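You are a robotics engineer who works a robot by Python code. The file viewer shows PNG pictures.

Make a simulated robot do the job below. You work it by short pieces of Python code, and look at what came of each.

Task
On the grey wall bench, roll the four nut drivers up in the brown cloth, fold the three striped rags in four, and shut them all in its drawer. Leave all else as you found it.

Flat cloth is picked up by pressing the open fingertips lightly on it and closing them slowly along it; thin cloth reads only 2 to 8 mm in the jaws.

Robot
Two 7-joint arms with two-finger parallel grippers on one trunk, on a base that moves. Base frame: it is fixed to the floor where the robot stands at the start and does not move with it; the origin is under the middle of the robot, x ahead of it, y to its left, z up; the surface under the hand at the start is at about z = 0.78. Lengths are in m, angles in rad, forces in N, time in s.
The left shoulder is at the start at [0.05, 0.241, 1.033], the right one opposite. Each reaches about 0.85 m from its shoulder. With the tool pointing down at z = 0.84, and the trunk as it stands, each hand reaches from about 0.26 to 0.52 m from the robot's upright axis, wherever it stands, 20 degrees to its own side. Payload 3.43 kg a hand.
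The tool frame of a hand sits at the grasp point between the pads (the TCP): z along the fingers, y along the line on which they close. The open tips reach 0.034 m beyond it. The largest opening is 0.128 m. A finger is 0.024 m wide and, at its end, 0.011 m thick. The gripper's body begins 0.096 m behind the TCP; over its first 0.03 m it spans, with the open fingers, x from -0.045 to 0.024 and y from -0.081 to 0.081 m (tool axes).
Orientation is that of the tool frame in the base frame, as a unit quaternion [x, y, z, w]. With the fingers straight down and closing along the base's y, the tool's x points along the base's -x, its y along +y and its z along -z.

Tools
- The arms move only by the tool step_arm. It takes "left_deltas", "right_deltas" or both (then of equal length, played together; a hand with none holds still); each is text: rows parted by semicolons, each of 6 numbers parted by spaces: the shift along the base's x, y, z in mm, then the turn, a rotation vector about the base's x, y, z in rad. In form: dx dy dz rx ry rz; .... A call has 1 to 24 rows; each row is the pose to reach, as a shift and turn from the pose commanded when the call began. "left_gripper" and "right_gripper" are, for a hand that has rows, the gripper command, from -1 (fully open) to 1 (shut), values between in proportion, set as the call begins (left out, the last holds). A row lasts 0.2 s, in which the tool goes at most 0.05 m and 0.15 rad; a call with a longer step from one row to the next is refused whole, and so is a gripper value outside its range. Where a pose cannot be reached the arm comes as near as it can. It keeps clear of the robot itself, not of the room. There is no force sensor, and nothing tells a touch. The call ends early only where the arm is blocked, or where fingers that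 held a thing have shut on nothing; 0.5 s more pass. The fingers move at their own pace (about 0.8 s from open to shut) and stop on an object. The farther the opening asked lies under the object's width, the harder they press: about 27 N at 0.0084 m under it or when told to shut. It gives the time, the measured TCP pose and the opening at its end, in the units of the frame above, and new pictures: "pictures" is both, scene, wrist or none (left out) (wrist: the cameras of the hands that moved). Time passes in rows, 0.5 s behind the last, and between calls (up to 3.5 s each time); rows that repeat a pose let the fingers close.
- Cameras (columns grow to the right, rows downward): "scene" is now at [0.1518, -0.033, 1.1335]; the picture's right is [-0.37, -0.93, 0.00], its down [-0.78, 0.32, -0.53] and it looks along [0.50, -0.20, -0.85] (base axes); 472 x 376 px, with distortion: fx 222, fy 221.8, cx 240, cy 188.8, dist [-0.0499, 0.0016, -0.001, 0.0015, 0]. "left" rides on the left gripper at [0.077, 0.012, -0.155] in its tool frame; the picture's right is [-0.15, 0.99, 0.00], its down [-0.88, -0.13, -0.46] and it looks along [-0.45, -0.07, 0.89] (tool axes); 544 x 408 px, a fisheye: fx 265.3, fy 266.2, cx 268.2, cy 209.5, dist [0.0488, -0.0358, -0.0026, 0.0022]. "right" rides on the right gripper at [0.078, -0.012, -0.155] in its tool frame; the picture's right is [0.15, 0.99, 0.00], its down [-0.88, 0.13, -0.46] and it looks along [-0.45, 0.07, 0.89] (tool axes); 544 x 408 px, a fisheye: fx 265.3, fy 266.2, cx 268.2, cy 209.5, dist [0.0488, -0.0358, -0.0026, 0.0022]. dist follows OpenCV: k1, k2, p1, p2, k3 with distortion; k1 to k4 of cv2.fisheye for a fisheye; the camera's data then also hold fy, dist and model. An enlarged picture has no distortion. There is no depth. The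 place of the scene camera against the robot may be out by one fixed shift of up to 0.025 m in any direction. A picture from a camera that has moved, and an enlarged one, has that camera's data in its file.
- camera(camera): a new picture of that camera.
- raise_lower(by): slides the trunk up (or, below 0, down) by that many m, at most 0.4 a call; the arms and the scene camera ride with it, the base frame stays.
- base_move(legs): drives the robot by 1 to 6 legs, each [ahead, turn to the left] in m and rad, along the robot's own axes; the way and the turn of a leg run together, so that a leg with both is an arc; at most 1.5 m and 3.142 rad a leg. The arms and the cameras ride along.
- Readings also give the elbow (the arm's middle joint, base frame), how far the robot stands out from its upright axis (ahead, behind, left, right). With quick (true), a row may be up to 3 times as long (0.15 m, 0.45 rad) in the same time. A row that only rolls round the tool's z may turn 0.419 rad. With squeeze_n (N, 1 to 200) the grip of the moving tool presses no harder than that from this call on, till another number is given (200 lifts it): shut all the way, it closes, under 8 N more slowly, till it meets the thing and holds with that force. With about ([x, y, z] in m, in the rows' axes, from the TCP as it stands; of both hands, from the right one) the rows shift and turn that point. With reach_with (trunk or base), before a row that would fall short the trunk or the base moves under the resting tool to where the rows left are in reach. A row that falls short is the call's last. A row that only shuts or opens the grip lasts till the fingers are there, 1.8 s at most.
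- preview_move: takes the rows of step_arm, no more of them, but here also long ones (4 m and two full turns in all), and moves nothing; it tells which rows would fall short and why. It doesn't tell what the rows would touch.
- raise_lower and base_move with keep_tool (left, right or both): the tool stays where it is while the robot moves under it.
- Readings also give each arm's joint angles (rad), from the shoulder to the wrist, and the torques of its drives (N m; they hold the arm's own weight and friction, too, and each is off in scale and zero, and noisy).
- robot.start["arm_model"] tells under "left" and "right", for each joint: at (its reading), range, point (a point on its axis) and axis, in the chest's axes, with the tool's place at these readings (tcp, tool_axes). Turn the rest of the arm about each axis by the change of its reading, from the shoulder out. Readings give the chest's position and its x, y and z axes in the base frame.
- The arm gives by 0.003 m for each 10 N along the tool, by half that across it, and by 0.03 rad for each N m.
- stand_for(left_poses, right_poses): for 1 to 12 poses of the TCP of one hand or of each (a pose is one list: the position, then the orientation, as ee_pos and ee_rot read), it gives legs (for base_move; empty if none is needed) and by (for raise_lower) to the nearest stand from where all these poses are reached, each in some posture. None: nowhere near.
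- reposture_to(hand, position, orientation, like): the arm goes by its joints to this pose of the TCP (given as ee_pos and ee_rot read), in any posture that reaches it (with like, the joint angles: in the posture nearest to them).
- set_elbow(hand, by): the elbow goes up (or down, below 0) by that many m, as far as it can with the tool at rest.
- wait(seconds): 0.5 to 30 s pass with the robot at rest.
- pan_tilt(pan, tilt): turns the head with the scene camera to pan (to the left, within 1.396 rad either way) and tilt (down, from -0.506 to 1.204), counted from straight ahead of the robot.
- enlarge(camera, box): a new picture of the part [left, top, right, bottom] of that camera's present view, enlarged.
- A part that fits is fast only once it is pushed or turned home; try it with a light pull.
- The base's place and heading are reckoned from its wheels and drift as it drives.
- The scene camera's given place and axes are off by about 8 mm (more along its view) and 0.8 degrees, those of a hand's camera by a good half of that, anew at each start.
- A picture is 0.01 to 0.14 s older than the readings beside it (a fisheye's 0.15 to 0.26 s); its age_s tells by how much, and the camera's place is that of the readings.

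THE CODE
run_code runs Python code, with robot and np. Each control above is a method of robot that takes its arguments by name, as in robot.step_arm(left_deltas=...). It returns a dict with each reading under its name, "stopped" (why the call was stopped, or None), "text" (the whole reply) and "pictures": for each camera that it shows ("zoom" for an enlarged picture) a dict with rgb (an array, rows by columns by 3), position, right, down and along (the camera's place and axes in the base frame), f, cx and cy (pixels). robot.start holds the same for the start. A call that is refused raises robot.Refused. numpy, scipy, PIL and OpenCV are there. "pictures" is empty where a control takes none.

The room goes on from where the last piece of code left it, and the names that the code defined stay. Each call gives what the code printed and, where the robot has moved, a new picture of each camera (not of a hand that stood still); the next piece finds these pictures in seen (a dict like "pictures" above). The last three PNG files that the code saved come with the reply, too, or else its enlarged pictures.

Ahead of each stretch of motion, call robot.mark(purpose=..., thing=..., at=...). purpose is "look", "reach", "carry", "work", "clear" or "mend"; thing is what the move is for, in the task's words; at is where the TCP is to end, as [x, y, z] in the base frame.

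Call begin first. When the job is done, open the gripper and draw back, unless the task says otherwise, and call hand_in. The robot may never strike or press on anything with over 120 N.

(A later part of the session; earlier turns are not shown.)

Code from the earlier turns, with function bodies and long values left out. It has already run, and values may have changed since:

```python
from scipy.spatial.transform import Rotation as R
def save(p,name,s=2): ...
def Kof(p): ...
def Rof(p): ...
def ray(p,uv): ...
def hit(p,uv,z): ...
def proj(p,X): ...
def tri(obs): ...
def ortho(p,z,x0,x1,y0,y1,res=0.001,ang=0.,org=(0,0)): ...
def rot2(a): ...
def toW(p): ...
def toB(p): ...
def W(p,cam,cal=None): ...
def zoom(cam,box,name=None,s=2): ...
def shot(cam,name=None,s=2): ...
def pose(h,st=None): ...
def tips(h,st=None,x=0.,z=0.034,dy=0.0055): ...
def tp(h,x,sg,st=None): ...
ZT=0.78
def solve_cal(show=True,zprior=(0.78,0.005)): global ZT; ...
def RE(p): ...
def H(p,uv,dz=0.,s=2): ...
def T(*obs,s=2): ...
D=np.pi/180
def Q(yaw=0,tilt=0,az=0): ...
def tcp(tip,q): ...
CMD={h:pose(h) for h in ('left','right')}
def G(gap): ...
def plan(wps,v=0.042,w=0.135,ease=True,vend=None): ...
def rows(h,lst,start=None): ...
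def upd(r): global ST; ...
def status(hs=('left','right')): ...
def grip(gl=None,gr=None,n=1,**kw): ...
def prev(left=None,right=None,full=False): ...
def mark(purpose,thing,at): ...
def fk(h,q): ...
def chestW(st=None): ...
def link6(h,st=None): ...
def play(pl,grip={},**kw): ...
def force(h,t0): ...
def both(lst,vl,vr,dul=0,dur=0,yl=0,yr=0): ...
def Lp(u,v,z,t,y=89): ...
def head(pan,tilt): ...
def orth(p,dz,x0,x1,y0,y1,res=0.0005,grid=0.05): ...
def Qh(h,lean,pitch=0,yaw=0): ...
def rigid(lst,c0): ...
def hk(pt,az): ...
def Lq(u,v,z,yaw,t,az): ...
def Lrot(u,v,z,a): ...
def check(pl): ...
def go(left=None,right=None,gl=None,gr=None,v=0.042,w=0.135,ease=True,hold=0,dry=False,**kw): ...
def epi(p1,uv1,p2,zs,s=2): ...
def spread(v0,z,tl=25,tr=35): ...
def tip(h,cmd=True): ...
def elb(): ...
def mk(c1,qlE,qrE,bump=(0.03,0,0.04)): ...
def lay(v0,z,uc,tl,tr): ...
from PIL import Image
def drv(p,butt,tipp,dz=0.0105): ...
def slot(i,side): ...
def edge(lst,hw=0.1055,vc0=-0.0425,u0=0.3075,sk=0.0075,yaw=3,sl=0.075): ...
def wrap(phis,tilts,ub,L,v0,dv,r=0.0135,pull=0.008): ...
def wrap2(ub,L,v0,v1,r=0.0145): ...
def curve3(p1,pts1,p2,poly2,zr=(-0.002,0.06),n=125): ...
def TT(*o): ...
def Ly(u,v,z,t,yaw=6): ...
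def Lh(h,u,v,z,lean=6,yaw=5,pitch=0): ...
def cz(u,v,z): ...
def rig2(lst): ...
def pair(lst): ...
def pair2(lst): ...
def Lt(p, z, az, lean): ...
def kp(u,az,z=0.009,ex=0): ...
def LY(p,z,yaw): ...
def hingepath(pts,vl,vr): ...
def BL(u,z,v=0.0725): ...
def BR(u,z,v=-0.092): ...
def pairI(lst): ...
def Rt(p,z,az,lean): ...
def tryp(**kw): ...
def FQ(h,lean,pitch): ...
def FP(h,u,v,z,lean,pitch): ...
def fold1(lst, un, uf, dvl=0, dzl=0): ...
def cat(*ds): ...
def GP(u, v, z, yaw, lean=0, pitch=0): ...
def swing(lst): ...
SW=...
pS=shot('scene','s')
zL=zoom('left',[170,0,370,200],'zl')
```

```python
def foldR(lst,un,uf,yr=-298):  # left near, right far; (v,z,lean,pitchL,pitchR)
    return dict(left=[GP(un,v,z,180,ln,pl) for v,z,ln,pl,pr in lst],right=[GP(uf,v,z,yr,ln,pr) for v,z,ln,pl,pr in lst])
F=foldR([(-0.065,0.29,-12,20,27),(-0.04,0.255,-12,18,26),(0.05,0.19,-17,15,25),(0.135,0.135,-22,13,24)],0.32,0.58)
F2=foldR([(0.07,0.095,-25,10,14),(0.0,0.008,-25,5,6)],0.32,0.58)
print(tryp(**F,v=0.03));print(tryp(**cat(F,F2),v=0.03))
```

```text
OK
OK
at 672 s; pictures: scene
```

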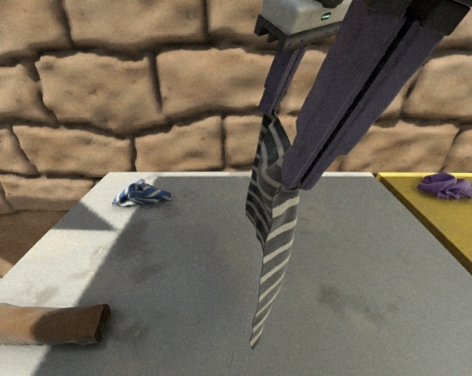

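```python
mark('work','black striped rag',[0.315,0.122,ZT+0.165])
go(**F,v=[0.015,0.02,0.025,0.025])
status();print(elb())
pS=head(0,0.85)
pS=shot('scene','s');pL=shot('left','l');pR=shot('right','r')
```

```text
left pos [0.3124 0.1231 0.9442] err mm [ 0.1  0.5 -0.1] rot err 0.005 gap 0.0018 q [2.489, 0.288, -1.972, 2.1, -1.061, 1.501, 1.466]
right pos [0.5668 0.1231 0.9417] err mm [ 0.6 -0.2 -0.7] rot err 0.004 gap 0.0018 q [2.255, -0.199, -2.372, 1.093, -0.578, 0.726, 3.007]
t 675.5 chest z 1.032
elbows [0.2102 0.3132 1.268 ] [ 0.264  -0.1641  1.211 ]
None
at 677 s; pictures: scene, right, left, s.png, l.png, r.png
```

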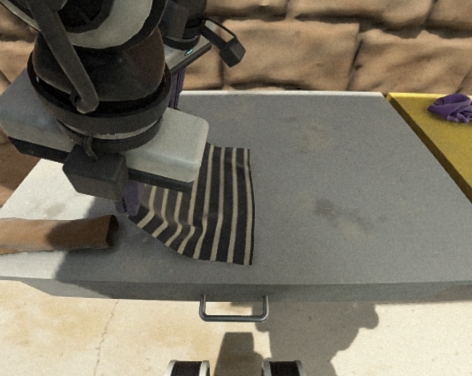

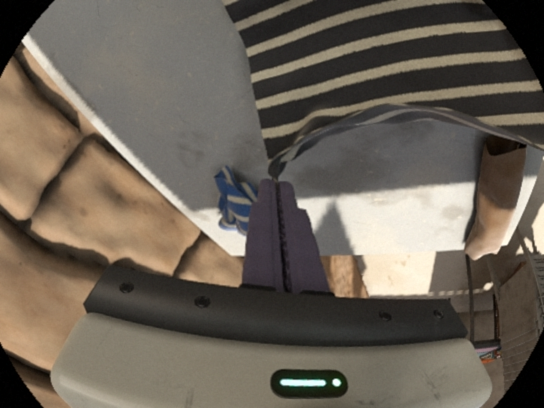

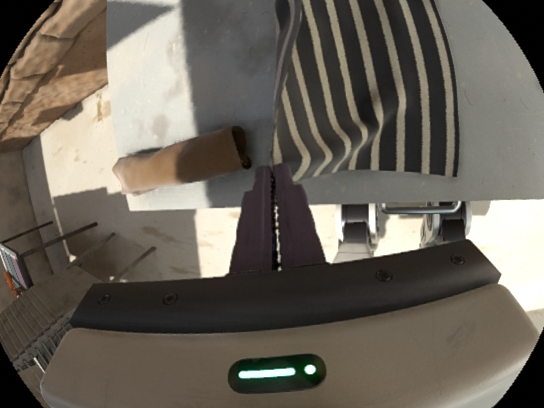

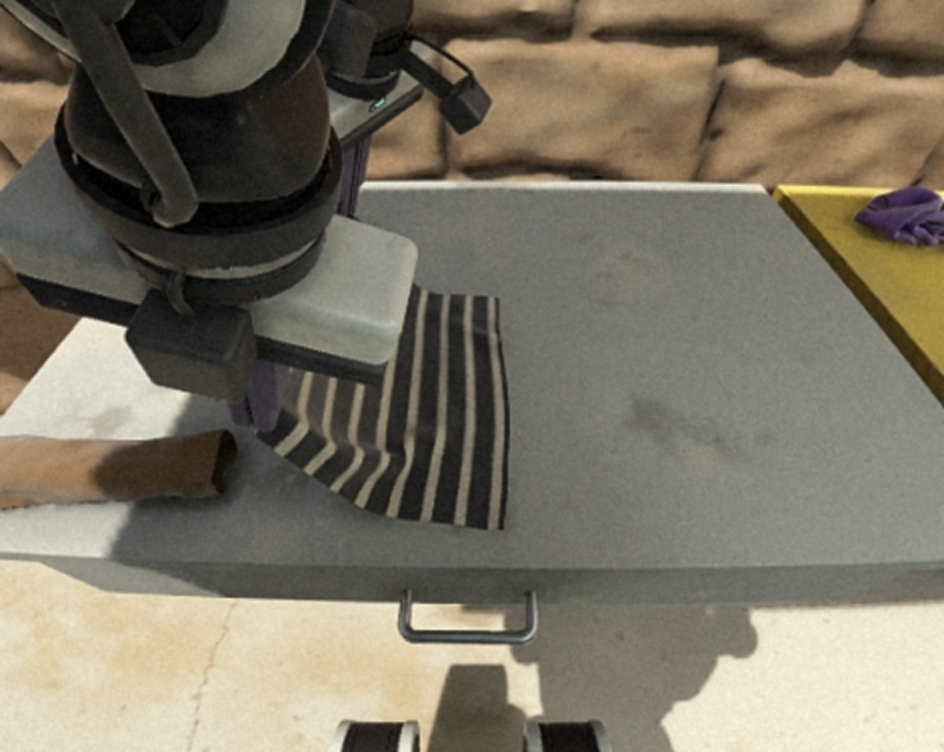

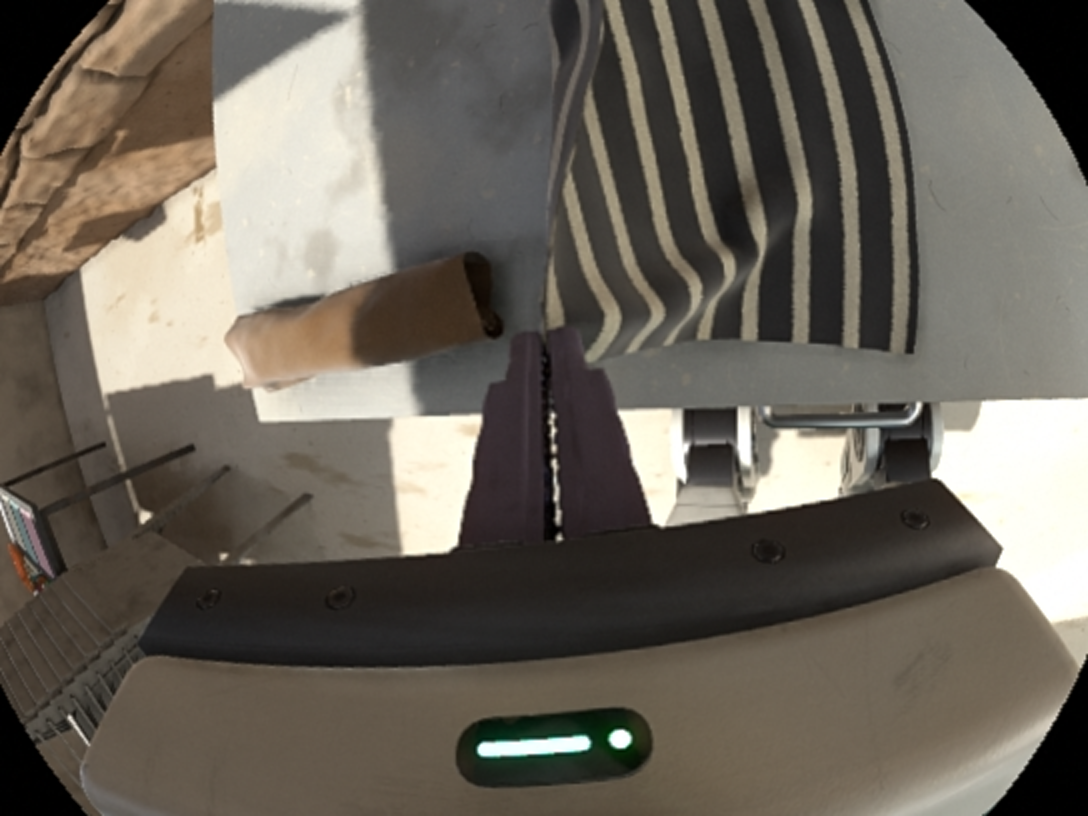

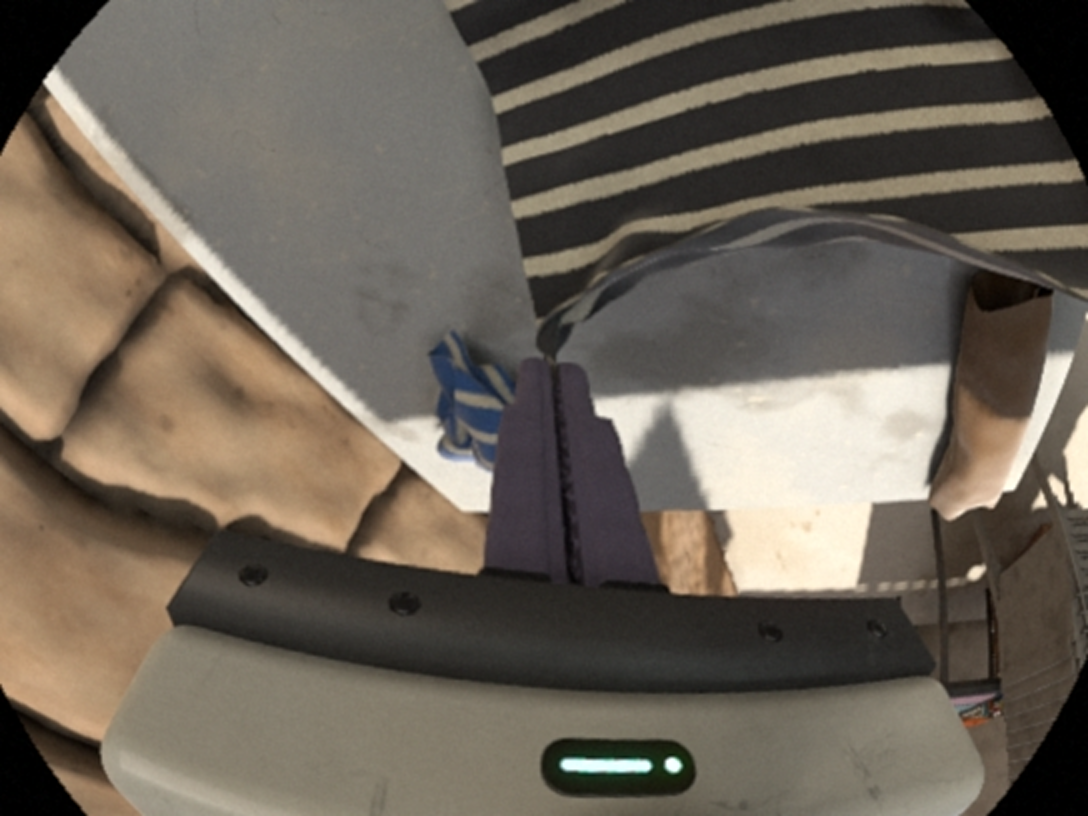

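```python
Cn=H(pS,(504,529),0.002).ravel();Cf=H(pS,(498,298),0.002).ravel();print(Cn,Cf,np.linalg.norm(Cf-Cn),'L cam',H(pL,(914,353),0.002).ravel())
print('mid hem',H(pS,(510,420),0.002).ravel())
print('near edge',[np.round(H(pS,uv,0.002).ravel()[:2],3).tolist() for uv in [(460,525),(425,521),(390,517)]],'far edge',[np.round(H(pS,uv,0.002).ravel()[:2],3).tolist() for uv in [(468,296),(446,294),(424,290)]])
```

```text
[ 0.2936 -0.0321  0.7806] [ 0.5987 -0.035   0.7806] 0.30513491040304175 L cam [ 0.2898 -0.0306  0.7806]
mid hem [ 0.4065 -0.042   0.7806]
near edge [[0.297, 0.005], [0.301, 0.036], [0.304, 0.066]] far edge [[0.603, 0.004], [0.607, 0.033], [0.616, 0.062]]
at 677 s; pictures: none, as the robot has not moved
```

```python
mark('work','black striped rag',[0.303,-0.034,ZT+0.04])
F2=foldR([(0.112,0.126,-23,12,21),(0.06,0.113,-25,10,16),(0.016,0.08,-26,8,11),(-0.011,0.04,-27,6,8),(-0.020,0.012,-28,5,6)],0.307,0.577,yr=-296)
go(**F2,v=[0.018,0.02,0.02,0.018,0.012])
status();print(elb())
pS=shot('scene','s');pL=shot('left','l');pR=shot('right','r')
```

```text
left pos [ 0.3043 -0.0357  0.8201] err mm [ 0.2  0.2 -0.4] rot err 0.004 gap 0.0018 q [1.923, -0.284, -1.873, 1.524, -1.223, 1.7, 1.665]
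right pos [ 0.5741 -0.0365  0.8213] err mm [ 0.6 -0.6  0.9] rot err 0.007 gap 0.0018 q [1.925, 0.251, -2.288, 1.131, -0.536, 0.864, 2.473]
t 680.6 chest z 1.0322
elbows [0.2967 0.1381 1.128 ] [ 0.3108 -0.3017  1.125 ]
None
at 681 s; pictures: scene, right, left, s.png, l.png, r.png
```

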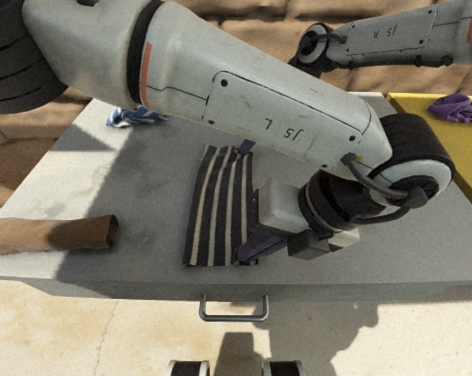

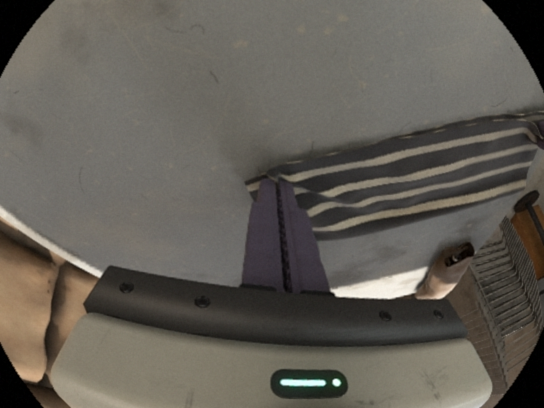

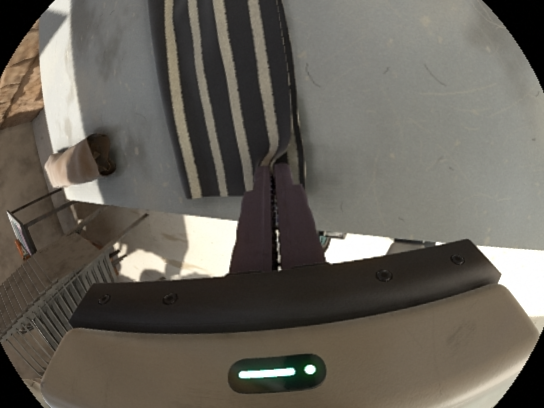

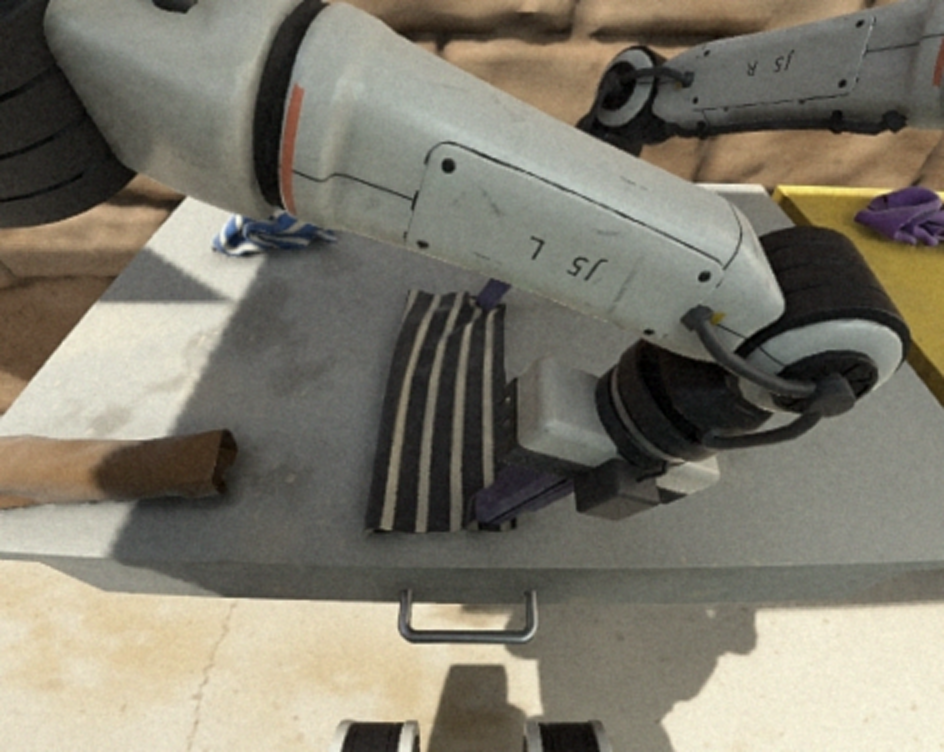

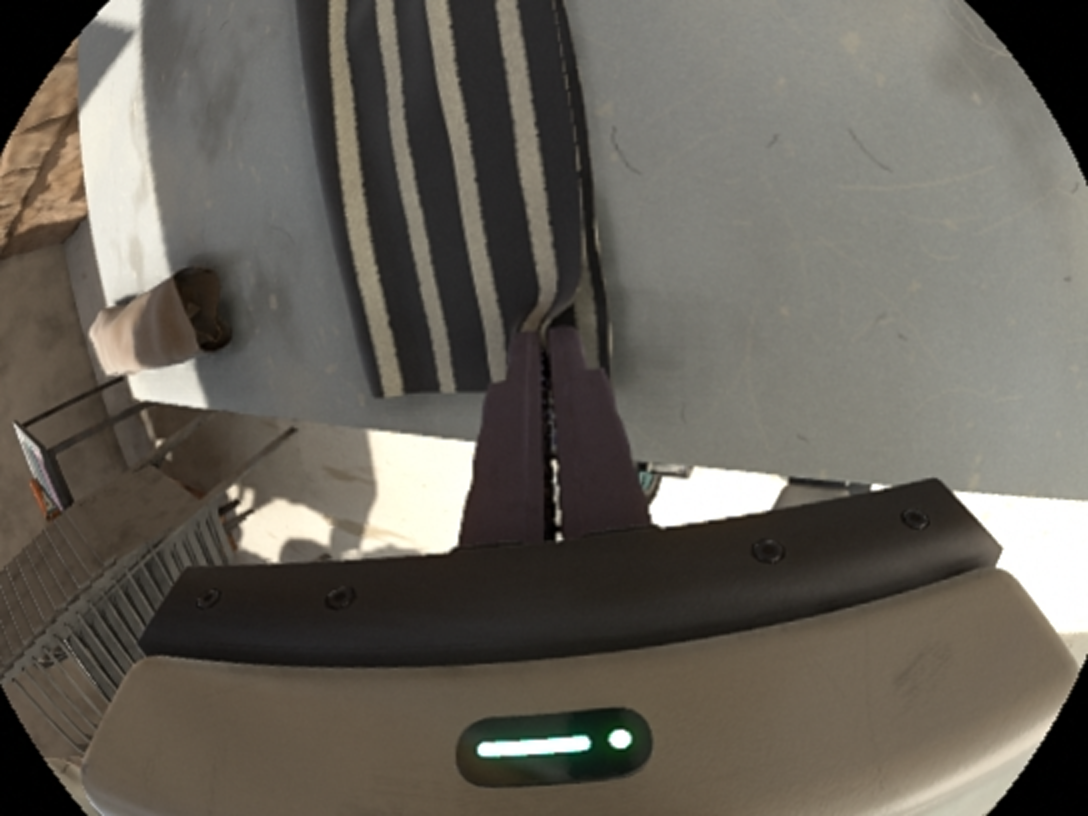

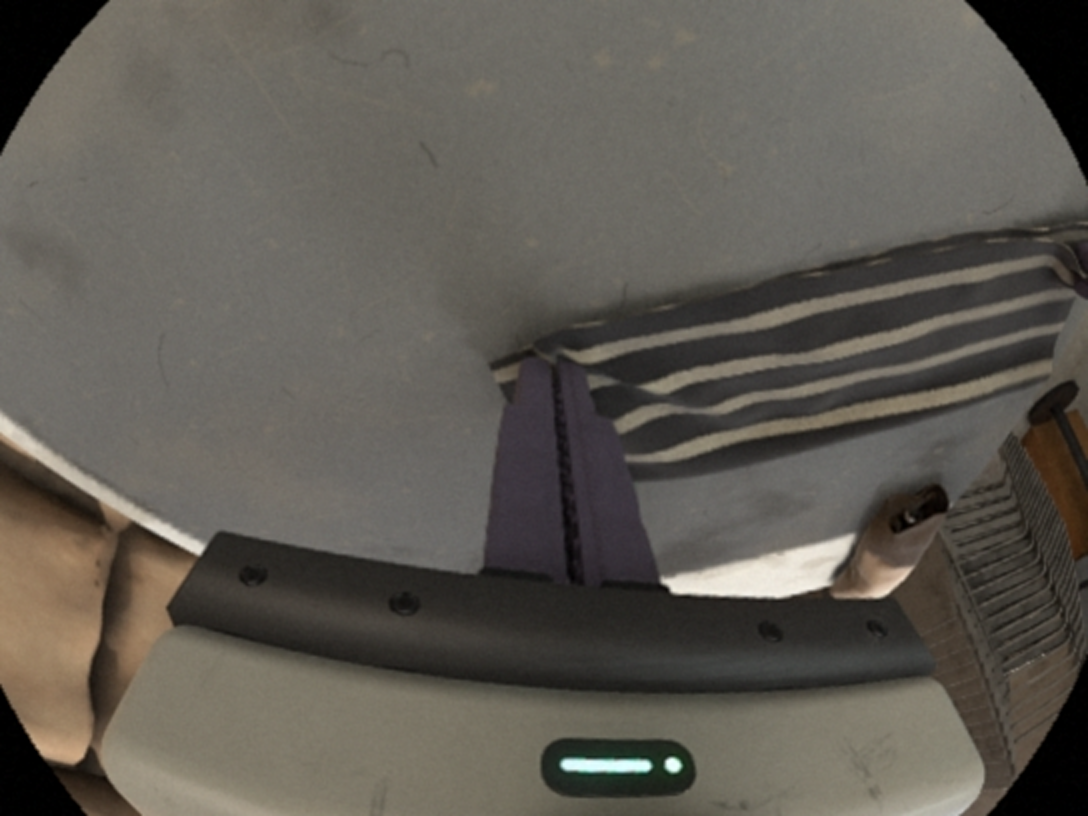

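```python
import inspect
status()
ps=shot('scene','s.png'); pl=shot('left','l.png'); pr=shot('right','r.png')
```

```text
left pos [ 0.3043 -0.0357  0.8201] err mm [ 0.2  0.2 -0.4] rot err 0.004 gap 0.0018 q [1.923, -0.284, -1.873, 1.524, -1.223, 1.7, 1.665]
right pos [ 0.5741 -0.0365  0.8213] err mm [ 0.6 -0.6  0.9] rot err 0.007 gap 0.0018 q [1.925, 0.251, -2.288, 1.131, -0.536, 0.864, 2.473]
t 680.6 chest z 1.0322
at 681 s; pictures: s.png.png, l.png.png, r.png.png
```

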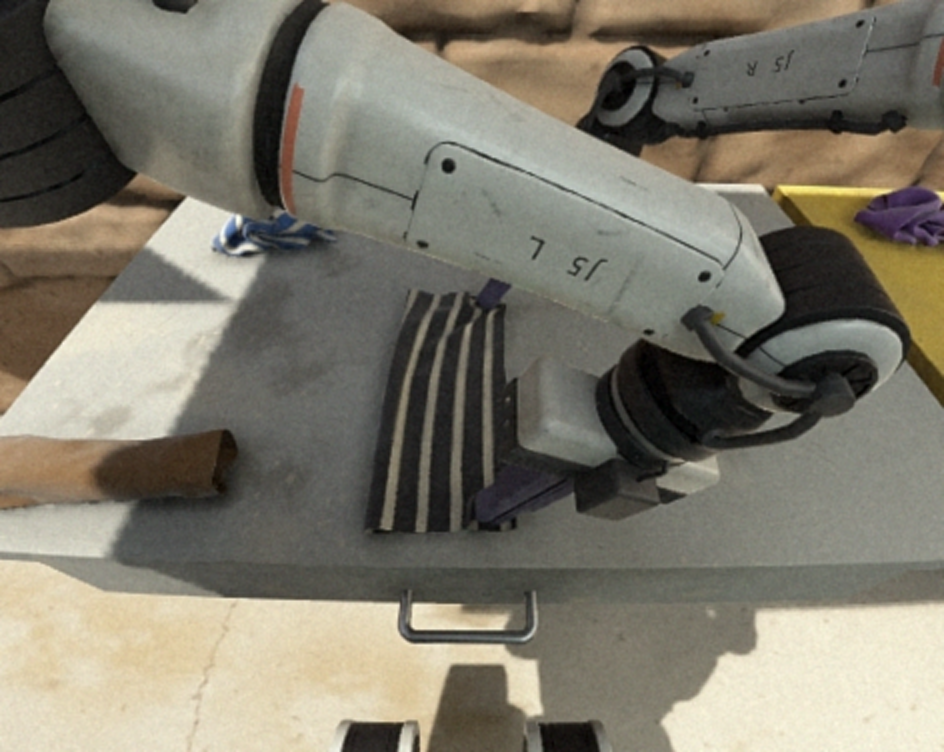

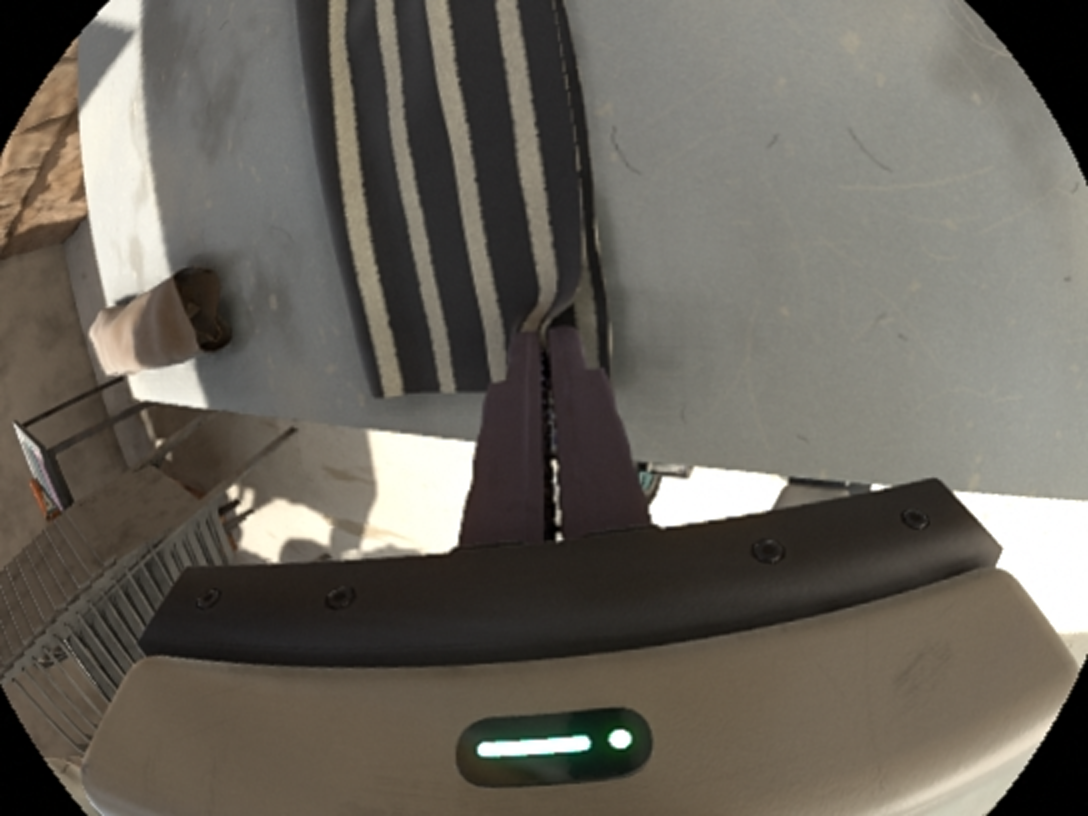

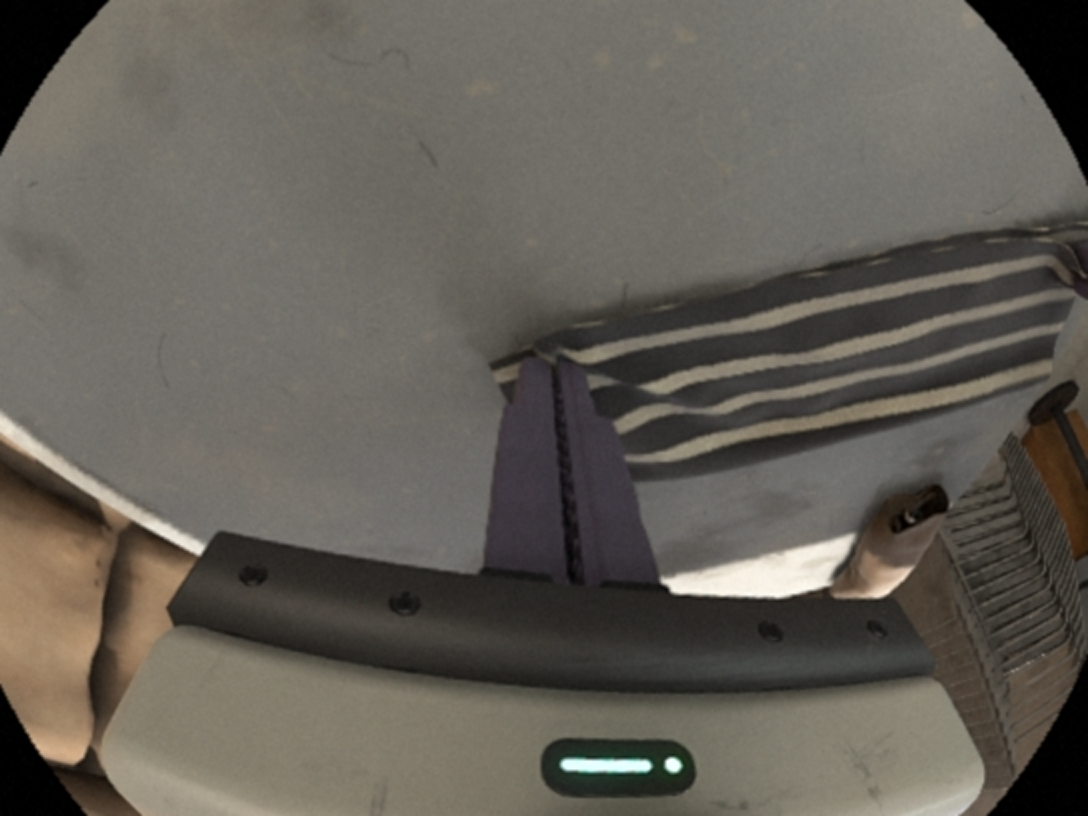

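```python
mark('clear','black striped rag',(0.44,-0.07,ZT+0.10))
d=foldR([(-0.020,0.012,-28,0,0)],0.307,0.577,yr=-296)
print(d['left'][0][0],CMD['left'][0],d['right'][0][0],CMD['right'][0])
print((d['left'][0][1]*CMD['left'][1].inv()).magnitude(),(d['right'][0][1]*CMD['right'][1].inv()).magnitude())
print(CMD['left'][1].as_matrix()[:,2],CMD['right'][1].as_matrix()[:,2])
print(elb())
```

```text
[ 0.307  -0.036   0.8206] [ 0.304  -0.0359  0.8205] [ 0.577  -0.036   0.8206] [ 0.5734 -0.0359  0.8204]
0.08726646259971647 0.1047197551196598
[ 0.0872  0.4677 -0.8796] [ 0.1045  0.4669 -0.8781]
elbows [0.2967 0.1381 1.128 ] [ 0.3108 -0.3017  1.125 ]
None
at 681 s; pictures: none, as the robot has not moved
```

```python
d=foldR([(-0.034,0.020,-28,5,6),(-0.060,0.050,-24,5,6),(-0.065,0.10,-15,3,6)],0.307,0.577,yr=-296)
print(tryp(**d,v=0.02))
grip(gl=0.016,gr=0.016,n=4)
go(**d,v=[0.012,0.025,0.035])
status()
ps=shot('scene','s'); pl=shot('left','l'); pr=shot('right','r')
```

```text
OK
left pos [ 0.3048 -0.0735  0.9114] err mm [-0.4  0.2  0. ] rot err 0.003 gap 0.0158 q [2.005, -0.19, -1.627, 1.478, -1.168, 1.747, 1.628]
right pos [ 0.5735 -0.0741  0.9112] err mm [ 0.  -0.4 -0. ] rot err 0.002 gap 0.0158 q [2.107, 0.202, -2.29, 1.054, -0.641, 1.161, 2.573]
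t 684.2 chest z 1.0322
at 684 s; pictures: scene, right, left, s.png, l.png, r.png
```

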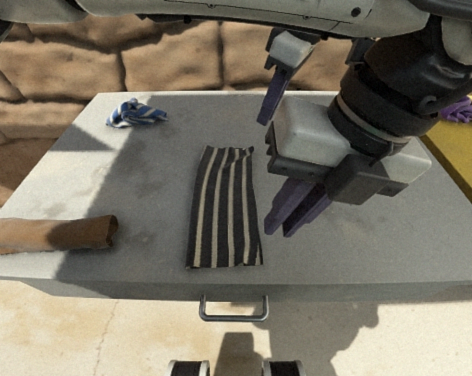

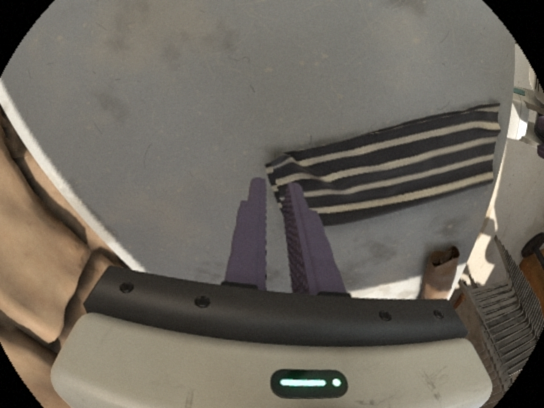

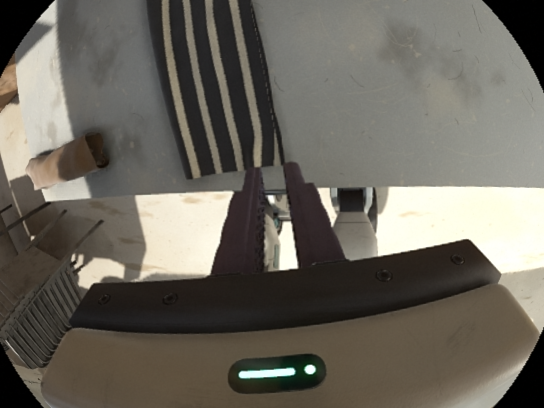

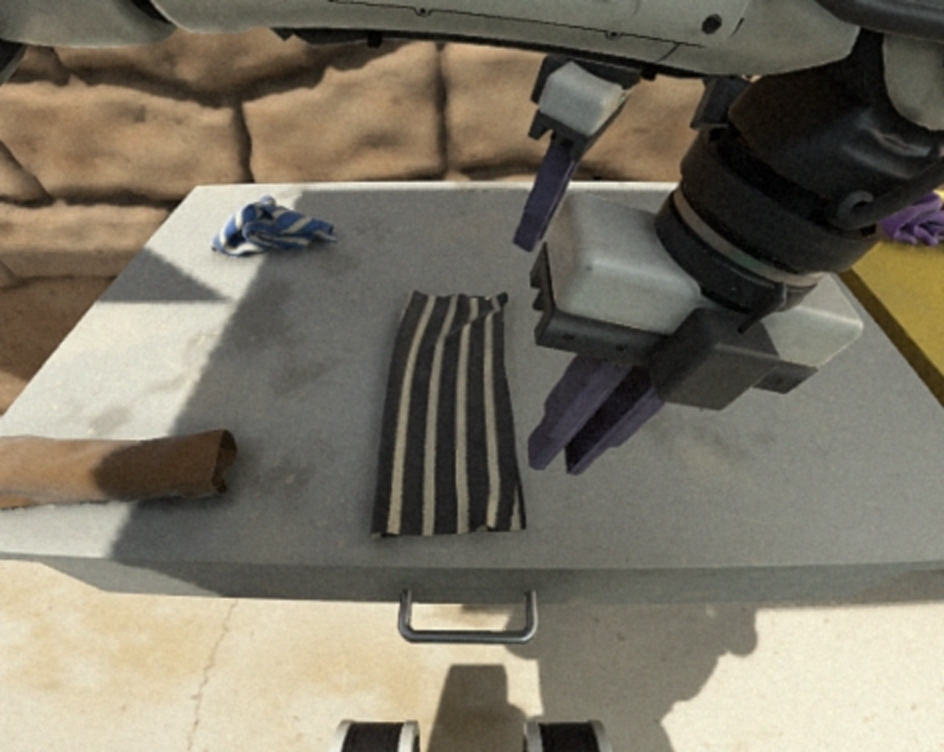

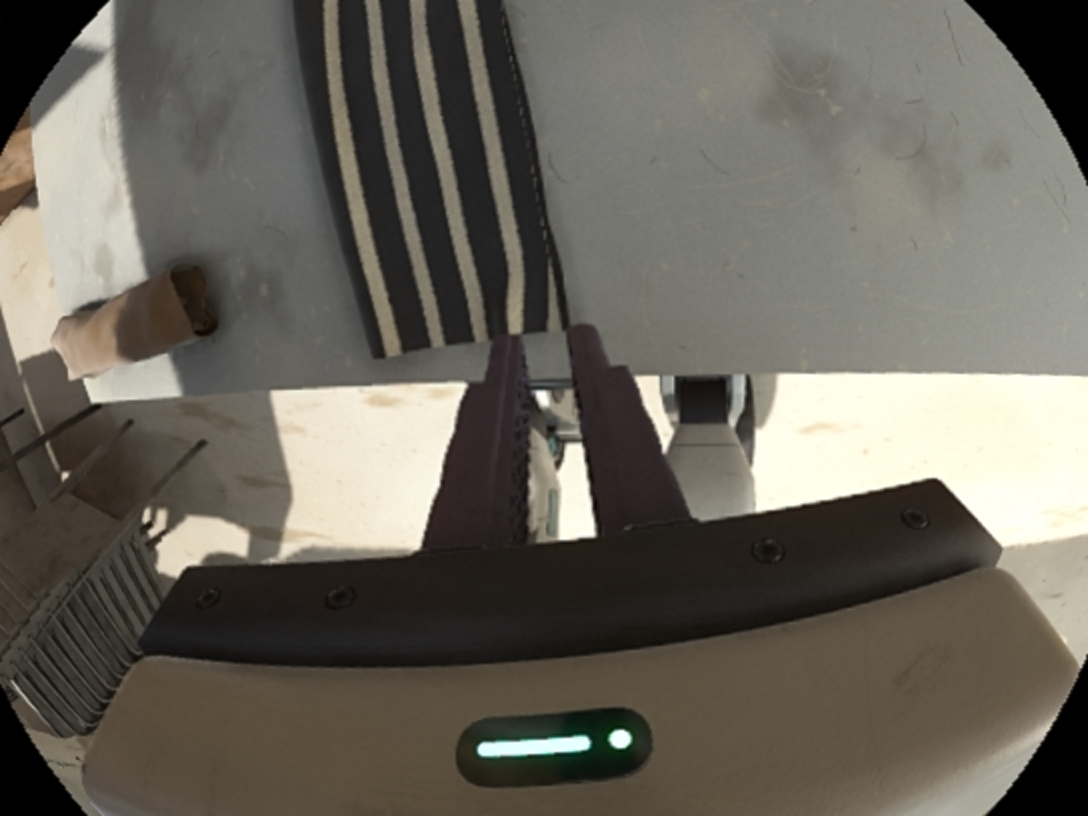

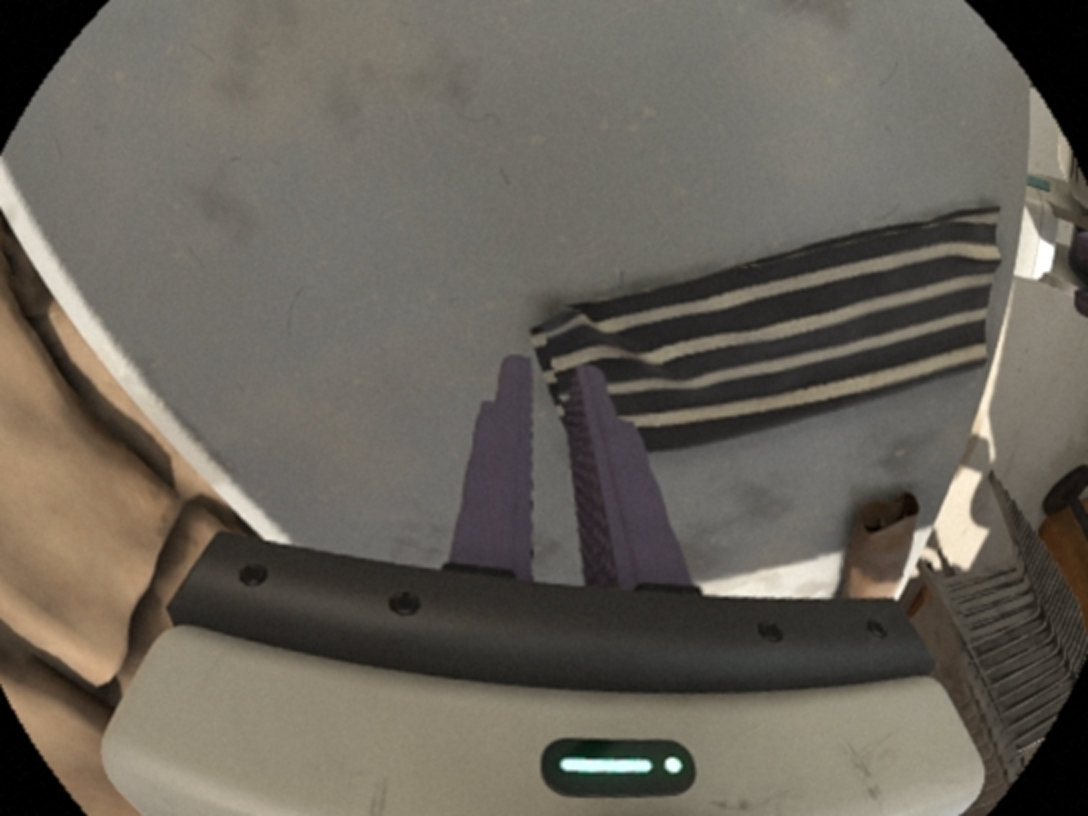

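```python
z1=zoom('scene',[175,135,285,280],'z1')
z2=zoom('right',[245,120,365,240],'z2')
im=orth(z1,0.004,0.26,0.64,-0.10,0.15,0.0005)
Image.fromarray(im).save('o.png')
```

```text
at 684 s; pictures: z1.png, z2.png, o.png
```

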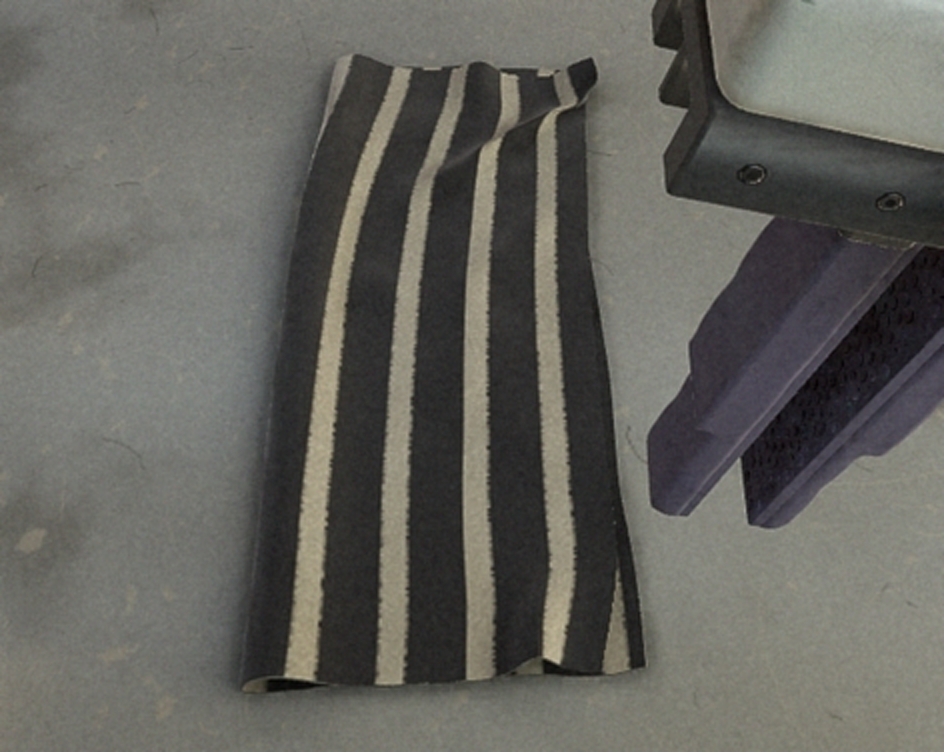

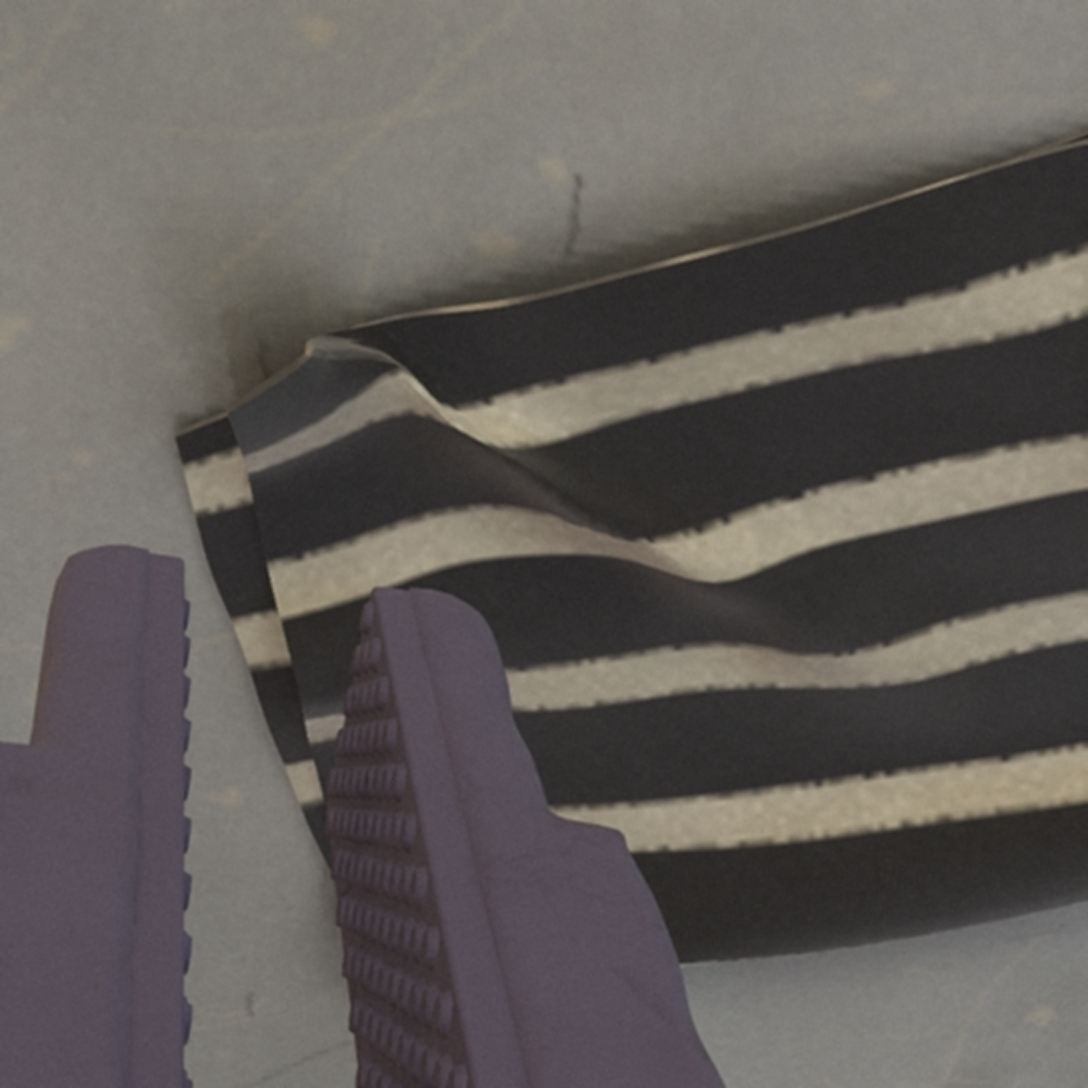

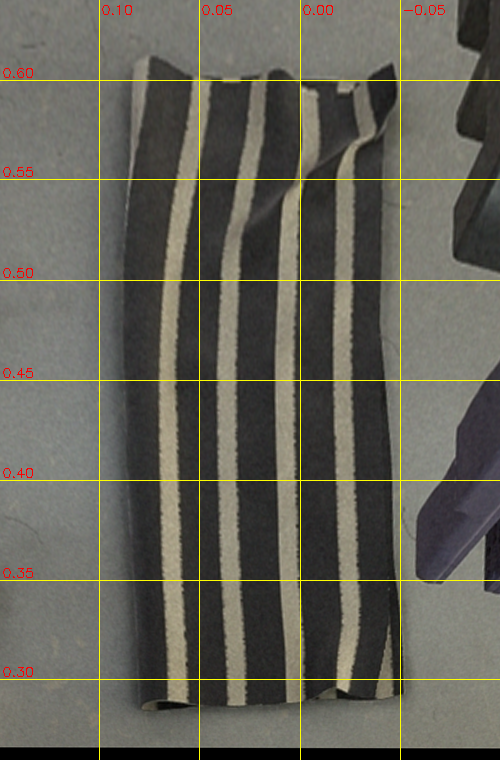

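```python
def spine(lst,hw=0.051):
    # (u,vc,z,leanL,leanR,pitch)
    L=[];Rr=[]
    for e in lst:
        u,vc,z,ll,lr,p=e[:6]; h=e[6] if len(e)>6 else hw
        L.append(GP(u,vc+h,z,270,ll,p)); Rr.append(GP(u,vc-h,z,-270,lr,p))
    return dict(left=L,right=Rr)
app=dict(left=[GP(0.34,0.05,0.11,215,0,0),GP(0.41,0.09,0.08,260,6,0)],right=[GP(0.55,-0.075,0.11,-285,-12,4),GP(0.48,-0.06,0.08,-274,-8,0)])
for ln in (0,3,5,8):
    d=cat(app,spine([(0.444,0.021,0.04,ln,-ln,0),(0.444,0.021,0.003,ln,-ln,0)]))
    print(ln,tryp(**d,v=0.05))
d=cat(app,spine([(0.444,0.021,0.04,5,-5,0),(0.444,0.021,0.18,5,-5,0),(0.45,-0.25,0.18,24,5,0),(0.29,-0.25,0.012,24,5,25)]))
print(tryp(**d,v=0.05))
```

```text
0 OK
3 OK
5 OK
8 OK
left hand would fall short: row 21, 22, 23, 24 (row 21: the arm would meet the robot's body; short by 0.005 m and 0.0 rad; another posture of the arm reaches the last pose; with reach_with the robot looks for a place from which th
at 684 s; pictures: scene
```

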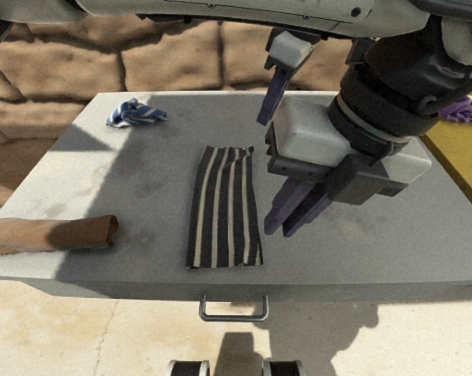

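```python
for vc,ll,lr in ((-0.25,24,10),(-0.25,32,20),(-0.22,20,8),(-0.22,28,16),(0.14,-3,-12)):
  for ue,p in ((0.30,20),(0.30,10),(0.31,0)):
    d=cat(app,spine([(0.444,0.021,0.04,4,-4,0),(0.444,0.021,0.18,4,-4,0),(0.45,vc,0.18,ll,lr,0),(ue,vc,0.012,ll,lr,p)]))
    print(vc,ll,lr,ue,p,tryp(**d,v=0.06)[:130])
```

```text
-0.25 24 10 0.3 20 left hand would fall short: row 22, 23, 24 (row 22: the arm would meet the robot's body; short by 0.019 m and 0.017 rad; another p
-0.25 24 10 0.3 10 left hand would fall short: row 23, 24 (row 23: the arm would meet the robot's body; short by 0.036 m and 0.017 rad; another postu
-0.25 24 10 0.31 0 OK
-0.25 32 20 0.3 20 left hand would fall short: row 23, 24 (row 23: the arm would meet the robot's body; short by 0.057 m and 0.07 rad; another postur
-0.25 32 20 0.3 10 left hand would fall short: row 23, 24 (row 23: the arm would meet the robot's body; short by 0.013 m and 0.0 rad; another posture
-0.25 32 20 0.31 0 OK
-0.22 20 8 0.3 20 left hand would fall short: row 23, 24 (row 23: the arm would meet the robot's body; short by 0.057 m and 0.07 rad; another postur
-0.22 20 8 0.3 10 left hand would fall short: row 23, 24 (row 23: the arm would meet the robot's body; short by 0.016 m and 0.0 rad; another posture
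-0.22 20 8 0.31 0 OK
-0.22 28 16 0.3 20 left hand would fall short: row 23, 24 (row 23: the arm would meet the robot's body; short by 0.042 m and 0.052 rad; another postu
-0.22 28 16 0.3 10 left hand would fall short: row 24 (row 24: the arm would meet the robot's body; short by 0.023 m and 0.017 rad; another posture o
-0.22 28 16 0.31 0 OK
0.14 -3 -12 0.3 20 left hand would fall short: row 21, 22 (row 21: joint 3, 7 at its end (1 is at the shoulder); short by 0.021 m and 0.017 rad; the 
0.14 -3 -12 0.3 10 OK
0.14 -3 -12 0.31 0 OK
at 684 s; pictures: scene
```

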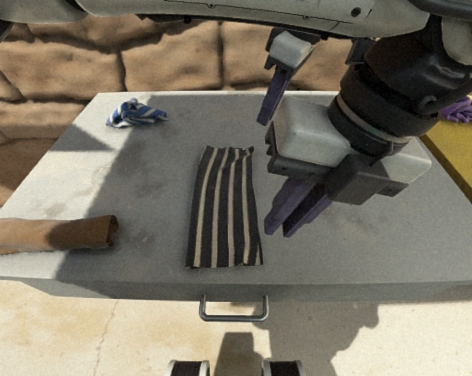

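```python
mark('reach','black striped rag',(0.444,0.021,ZT+0.036))
d=cat(app,spine([(0.444,0.021,0.03,4,-4,0)]))
go(**d,gl=0.044,gr=0.044,v=0.04)
status(); elb()
ps=shot('scene','s'); pl=shot('left','l'); pr=shot('right','r')
```

```text
left pos [0.4441 0.0746 0.8416] err mm [ 0.1  0.2 -0.9] rot err 0.004 gap 0.0439 q [1.885, 0.419, -1.847, 1.607, -1.255, 1.358, 2.69]
right pos [ 0.4439 -0.0328  0.8415] err mm [-0.1 -0.4 -1. ] rot err 0.004 gap 0.0439 q [2.157, 0.173, -2.234, 1.539, -0.862, 1.079, 2.566]
t 687.6 chest z 1.0316
elbows [0.2993 0.3517 1.116 ] [ 0.2852 -0.2767  1.192 ]
at 688 s; pictures: scene, right, left, s.png, l.png, r.png
```

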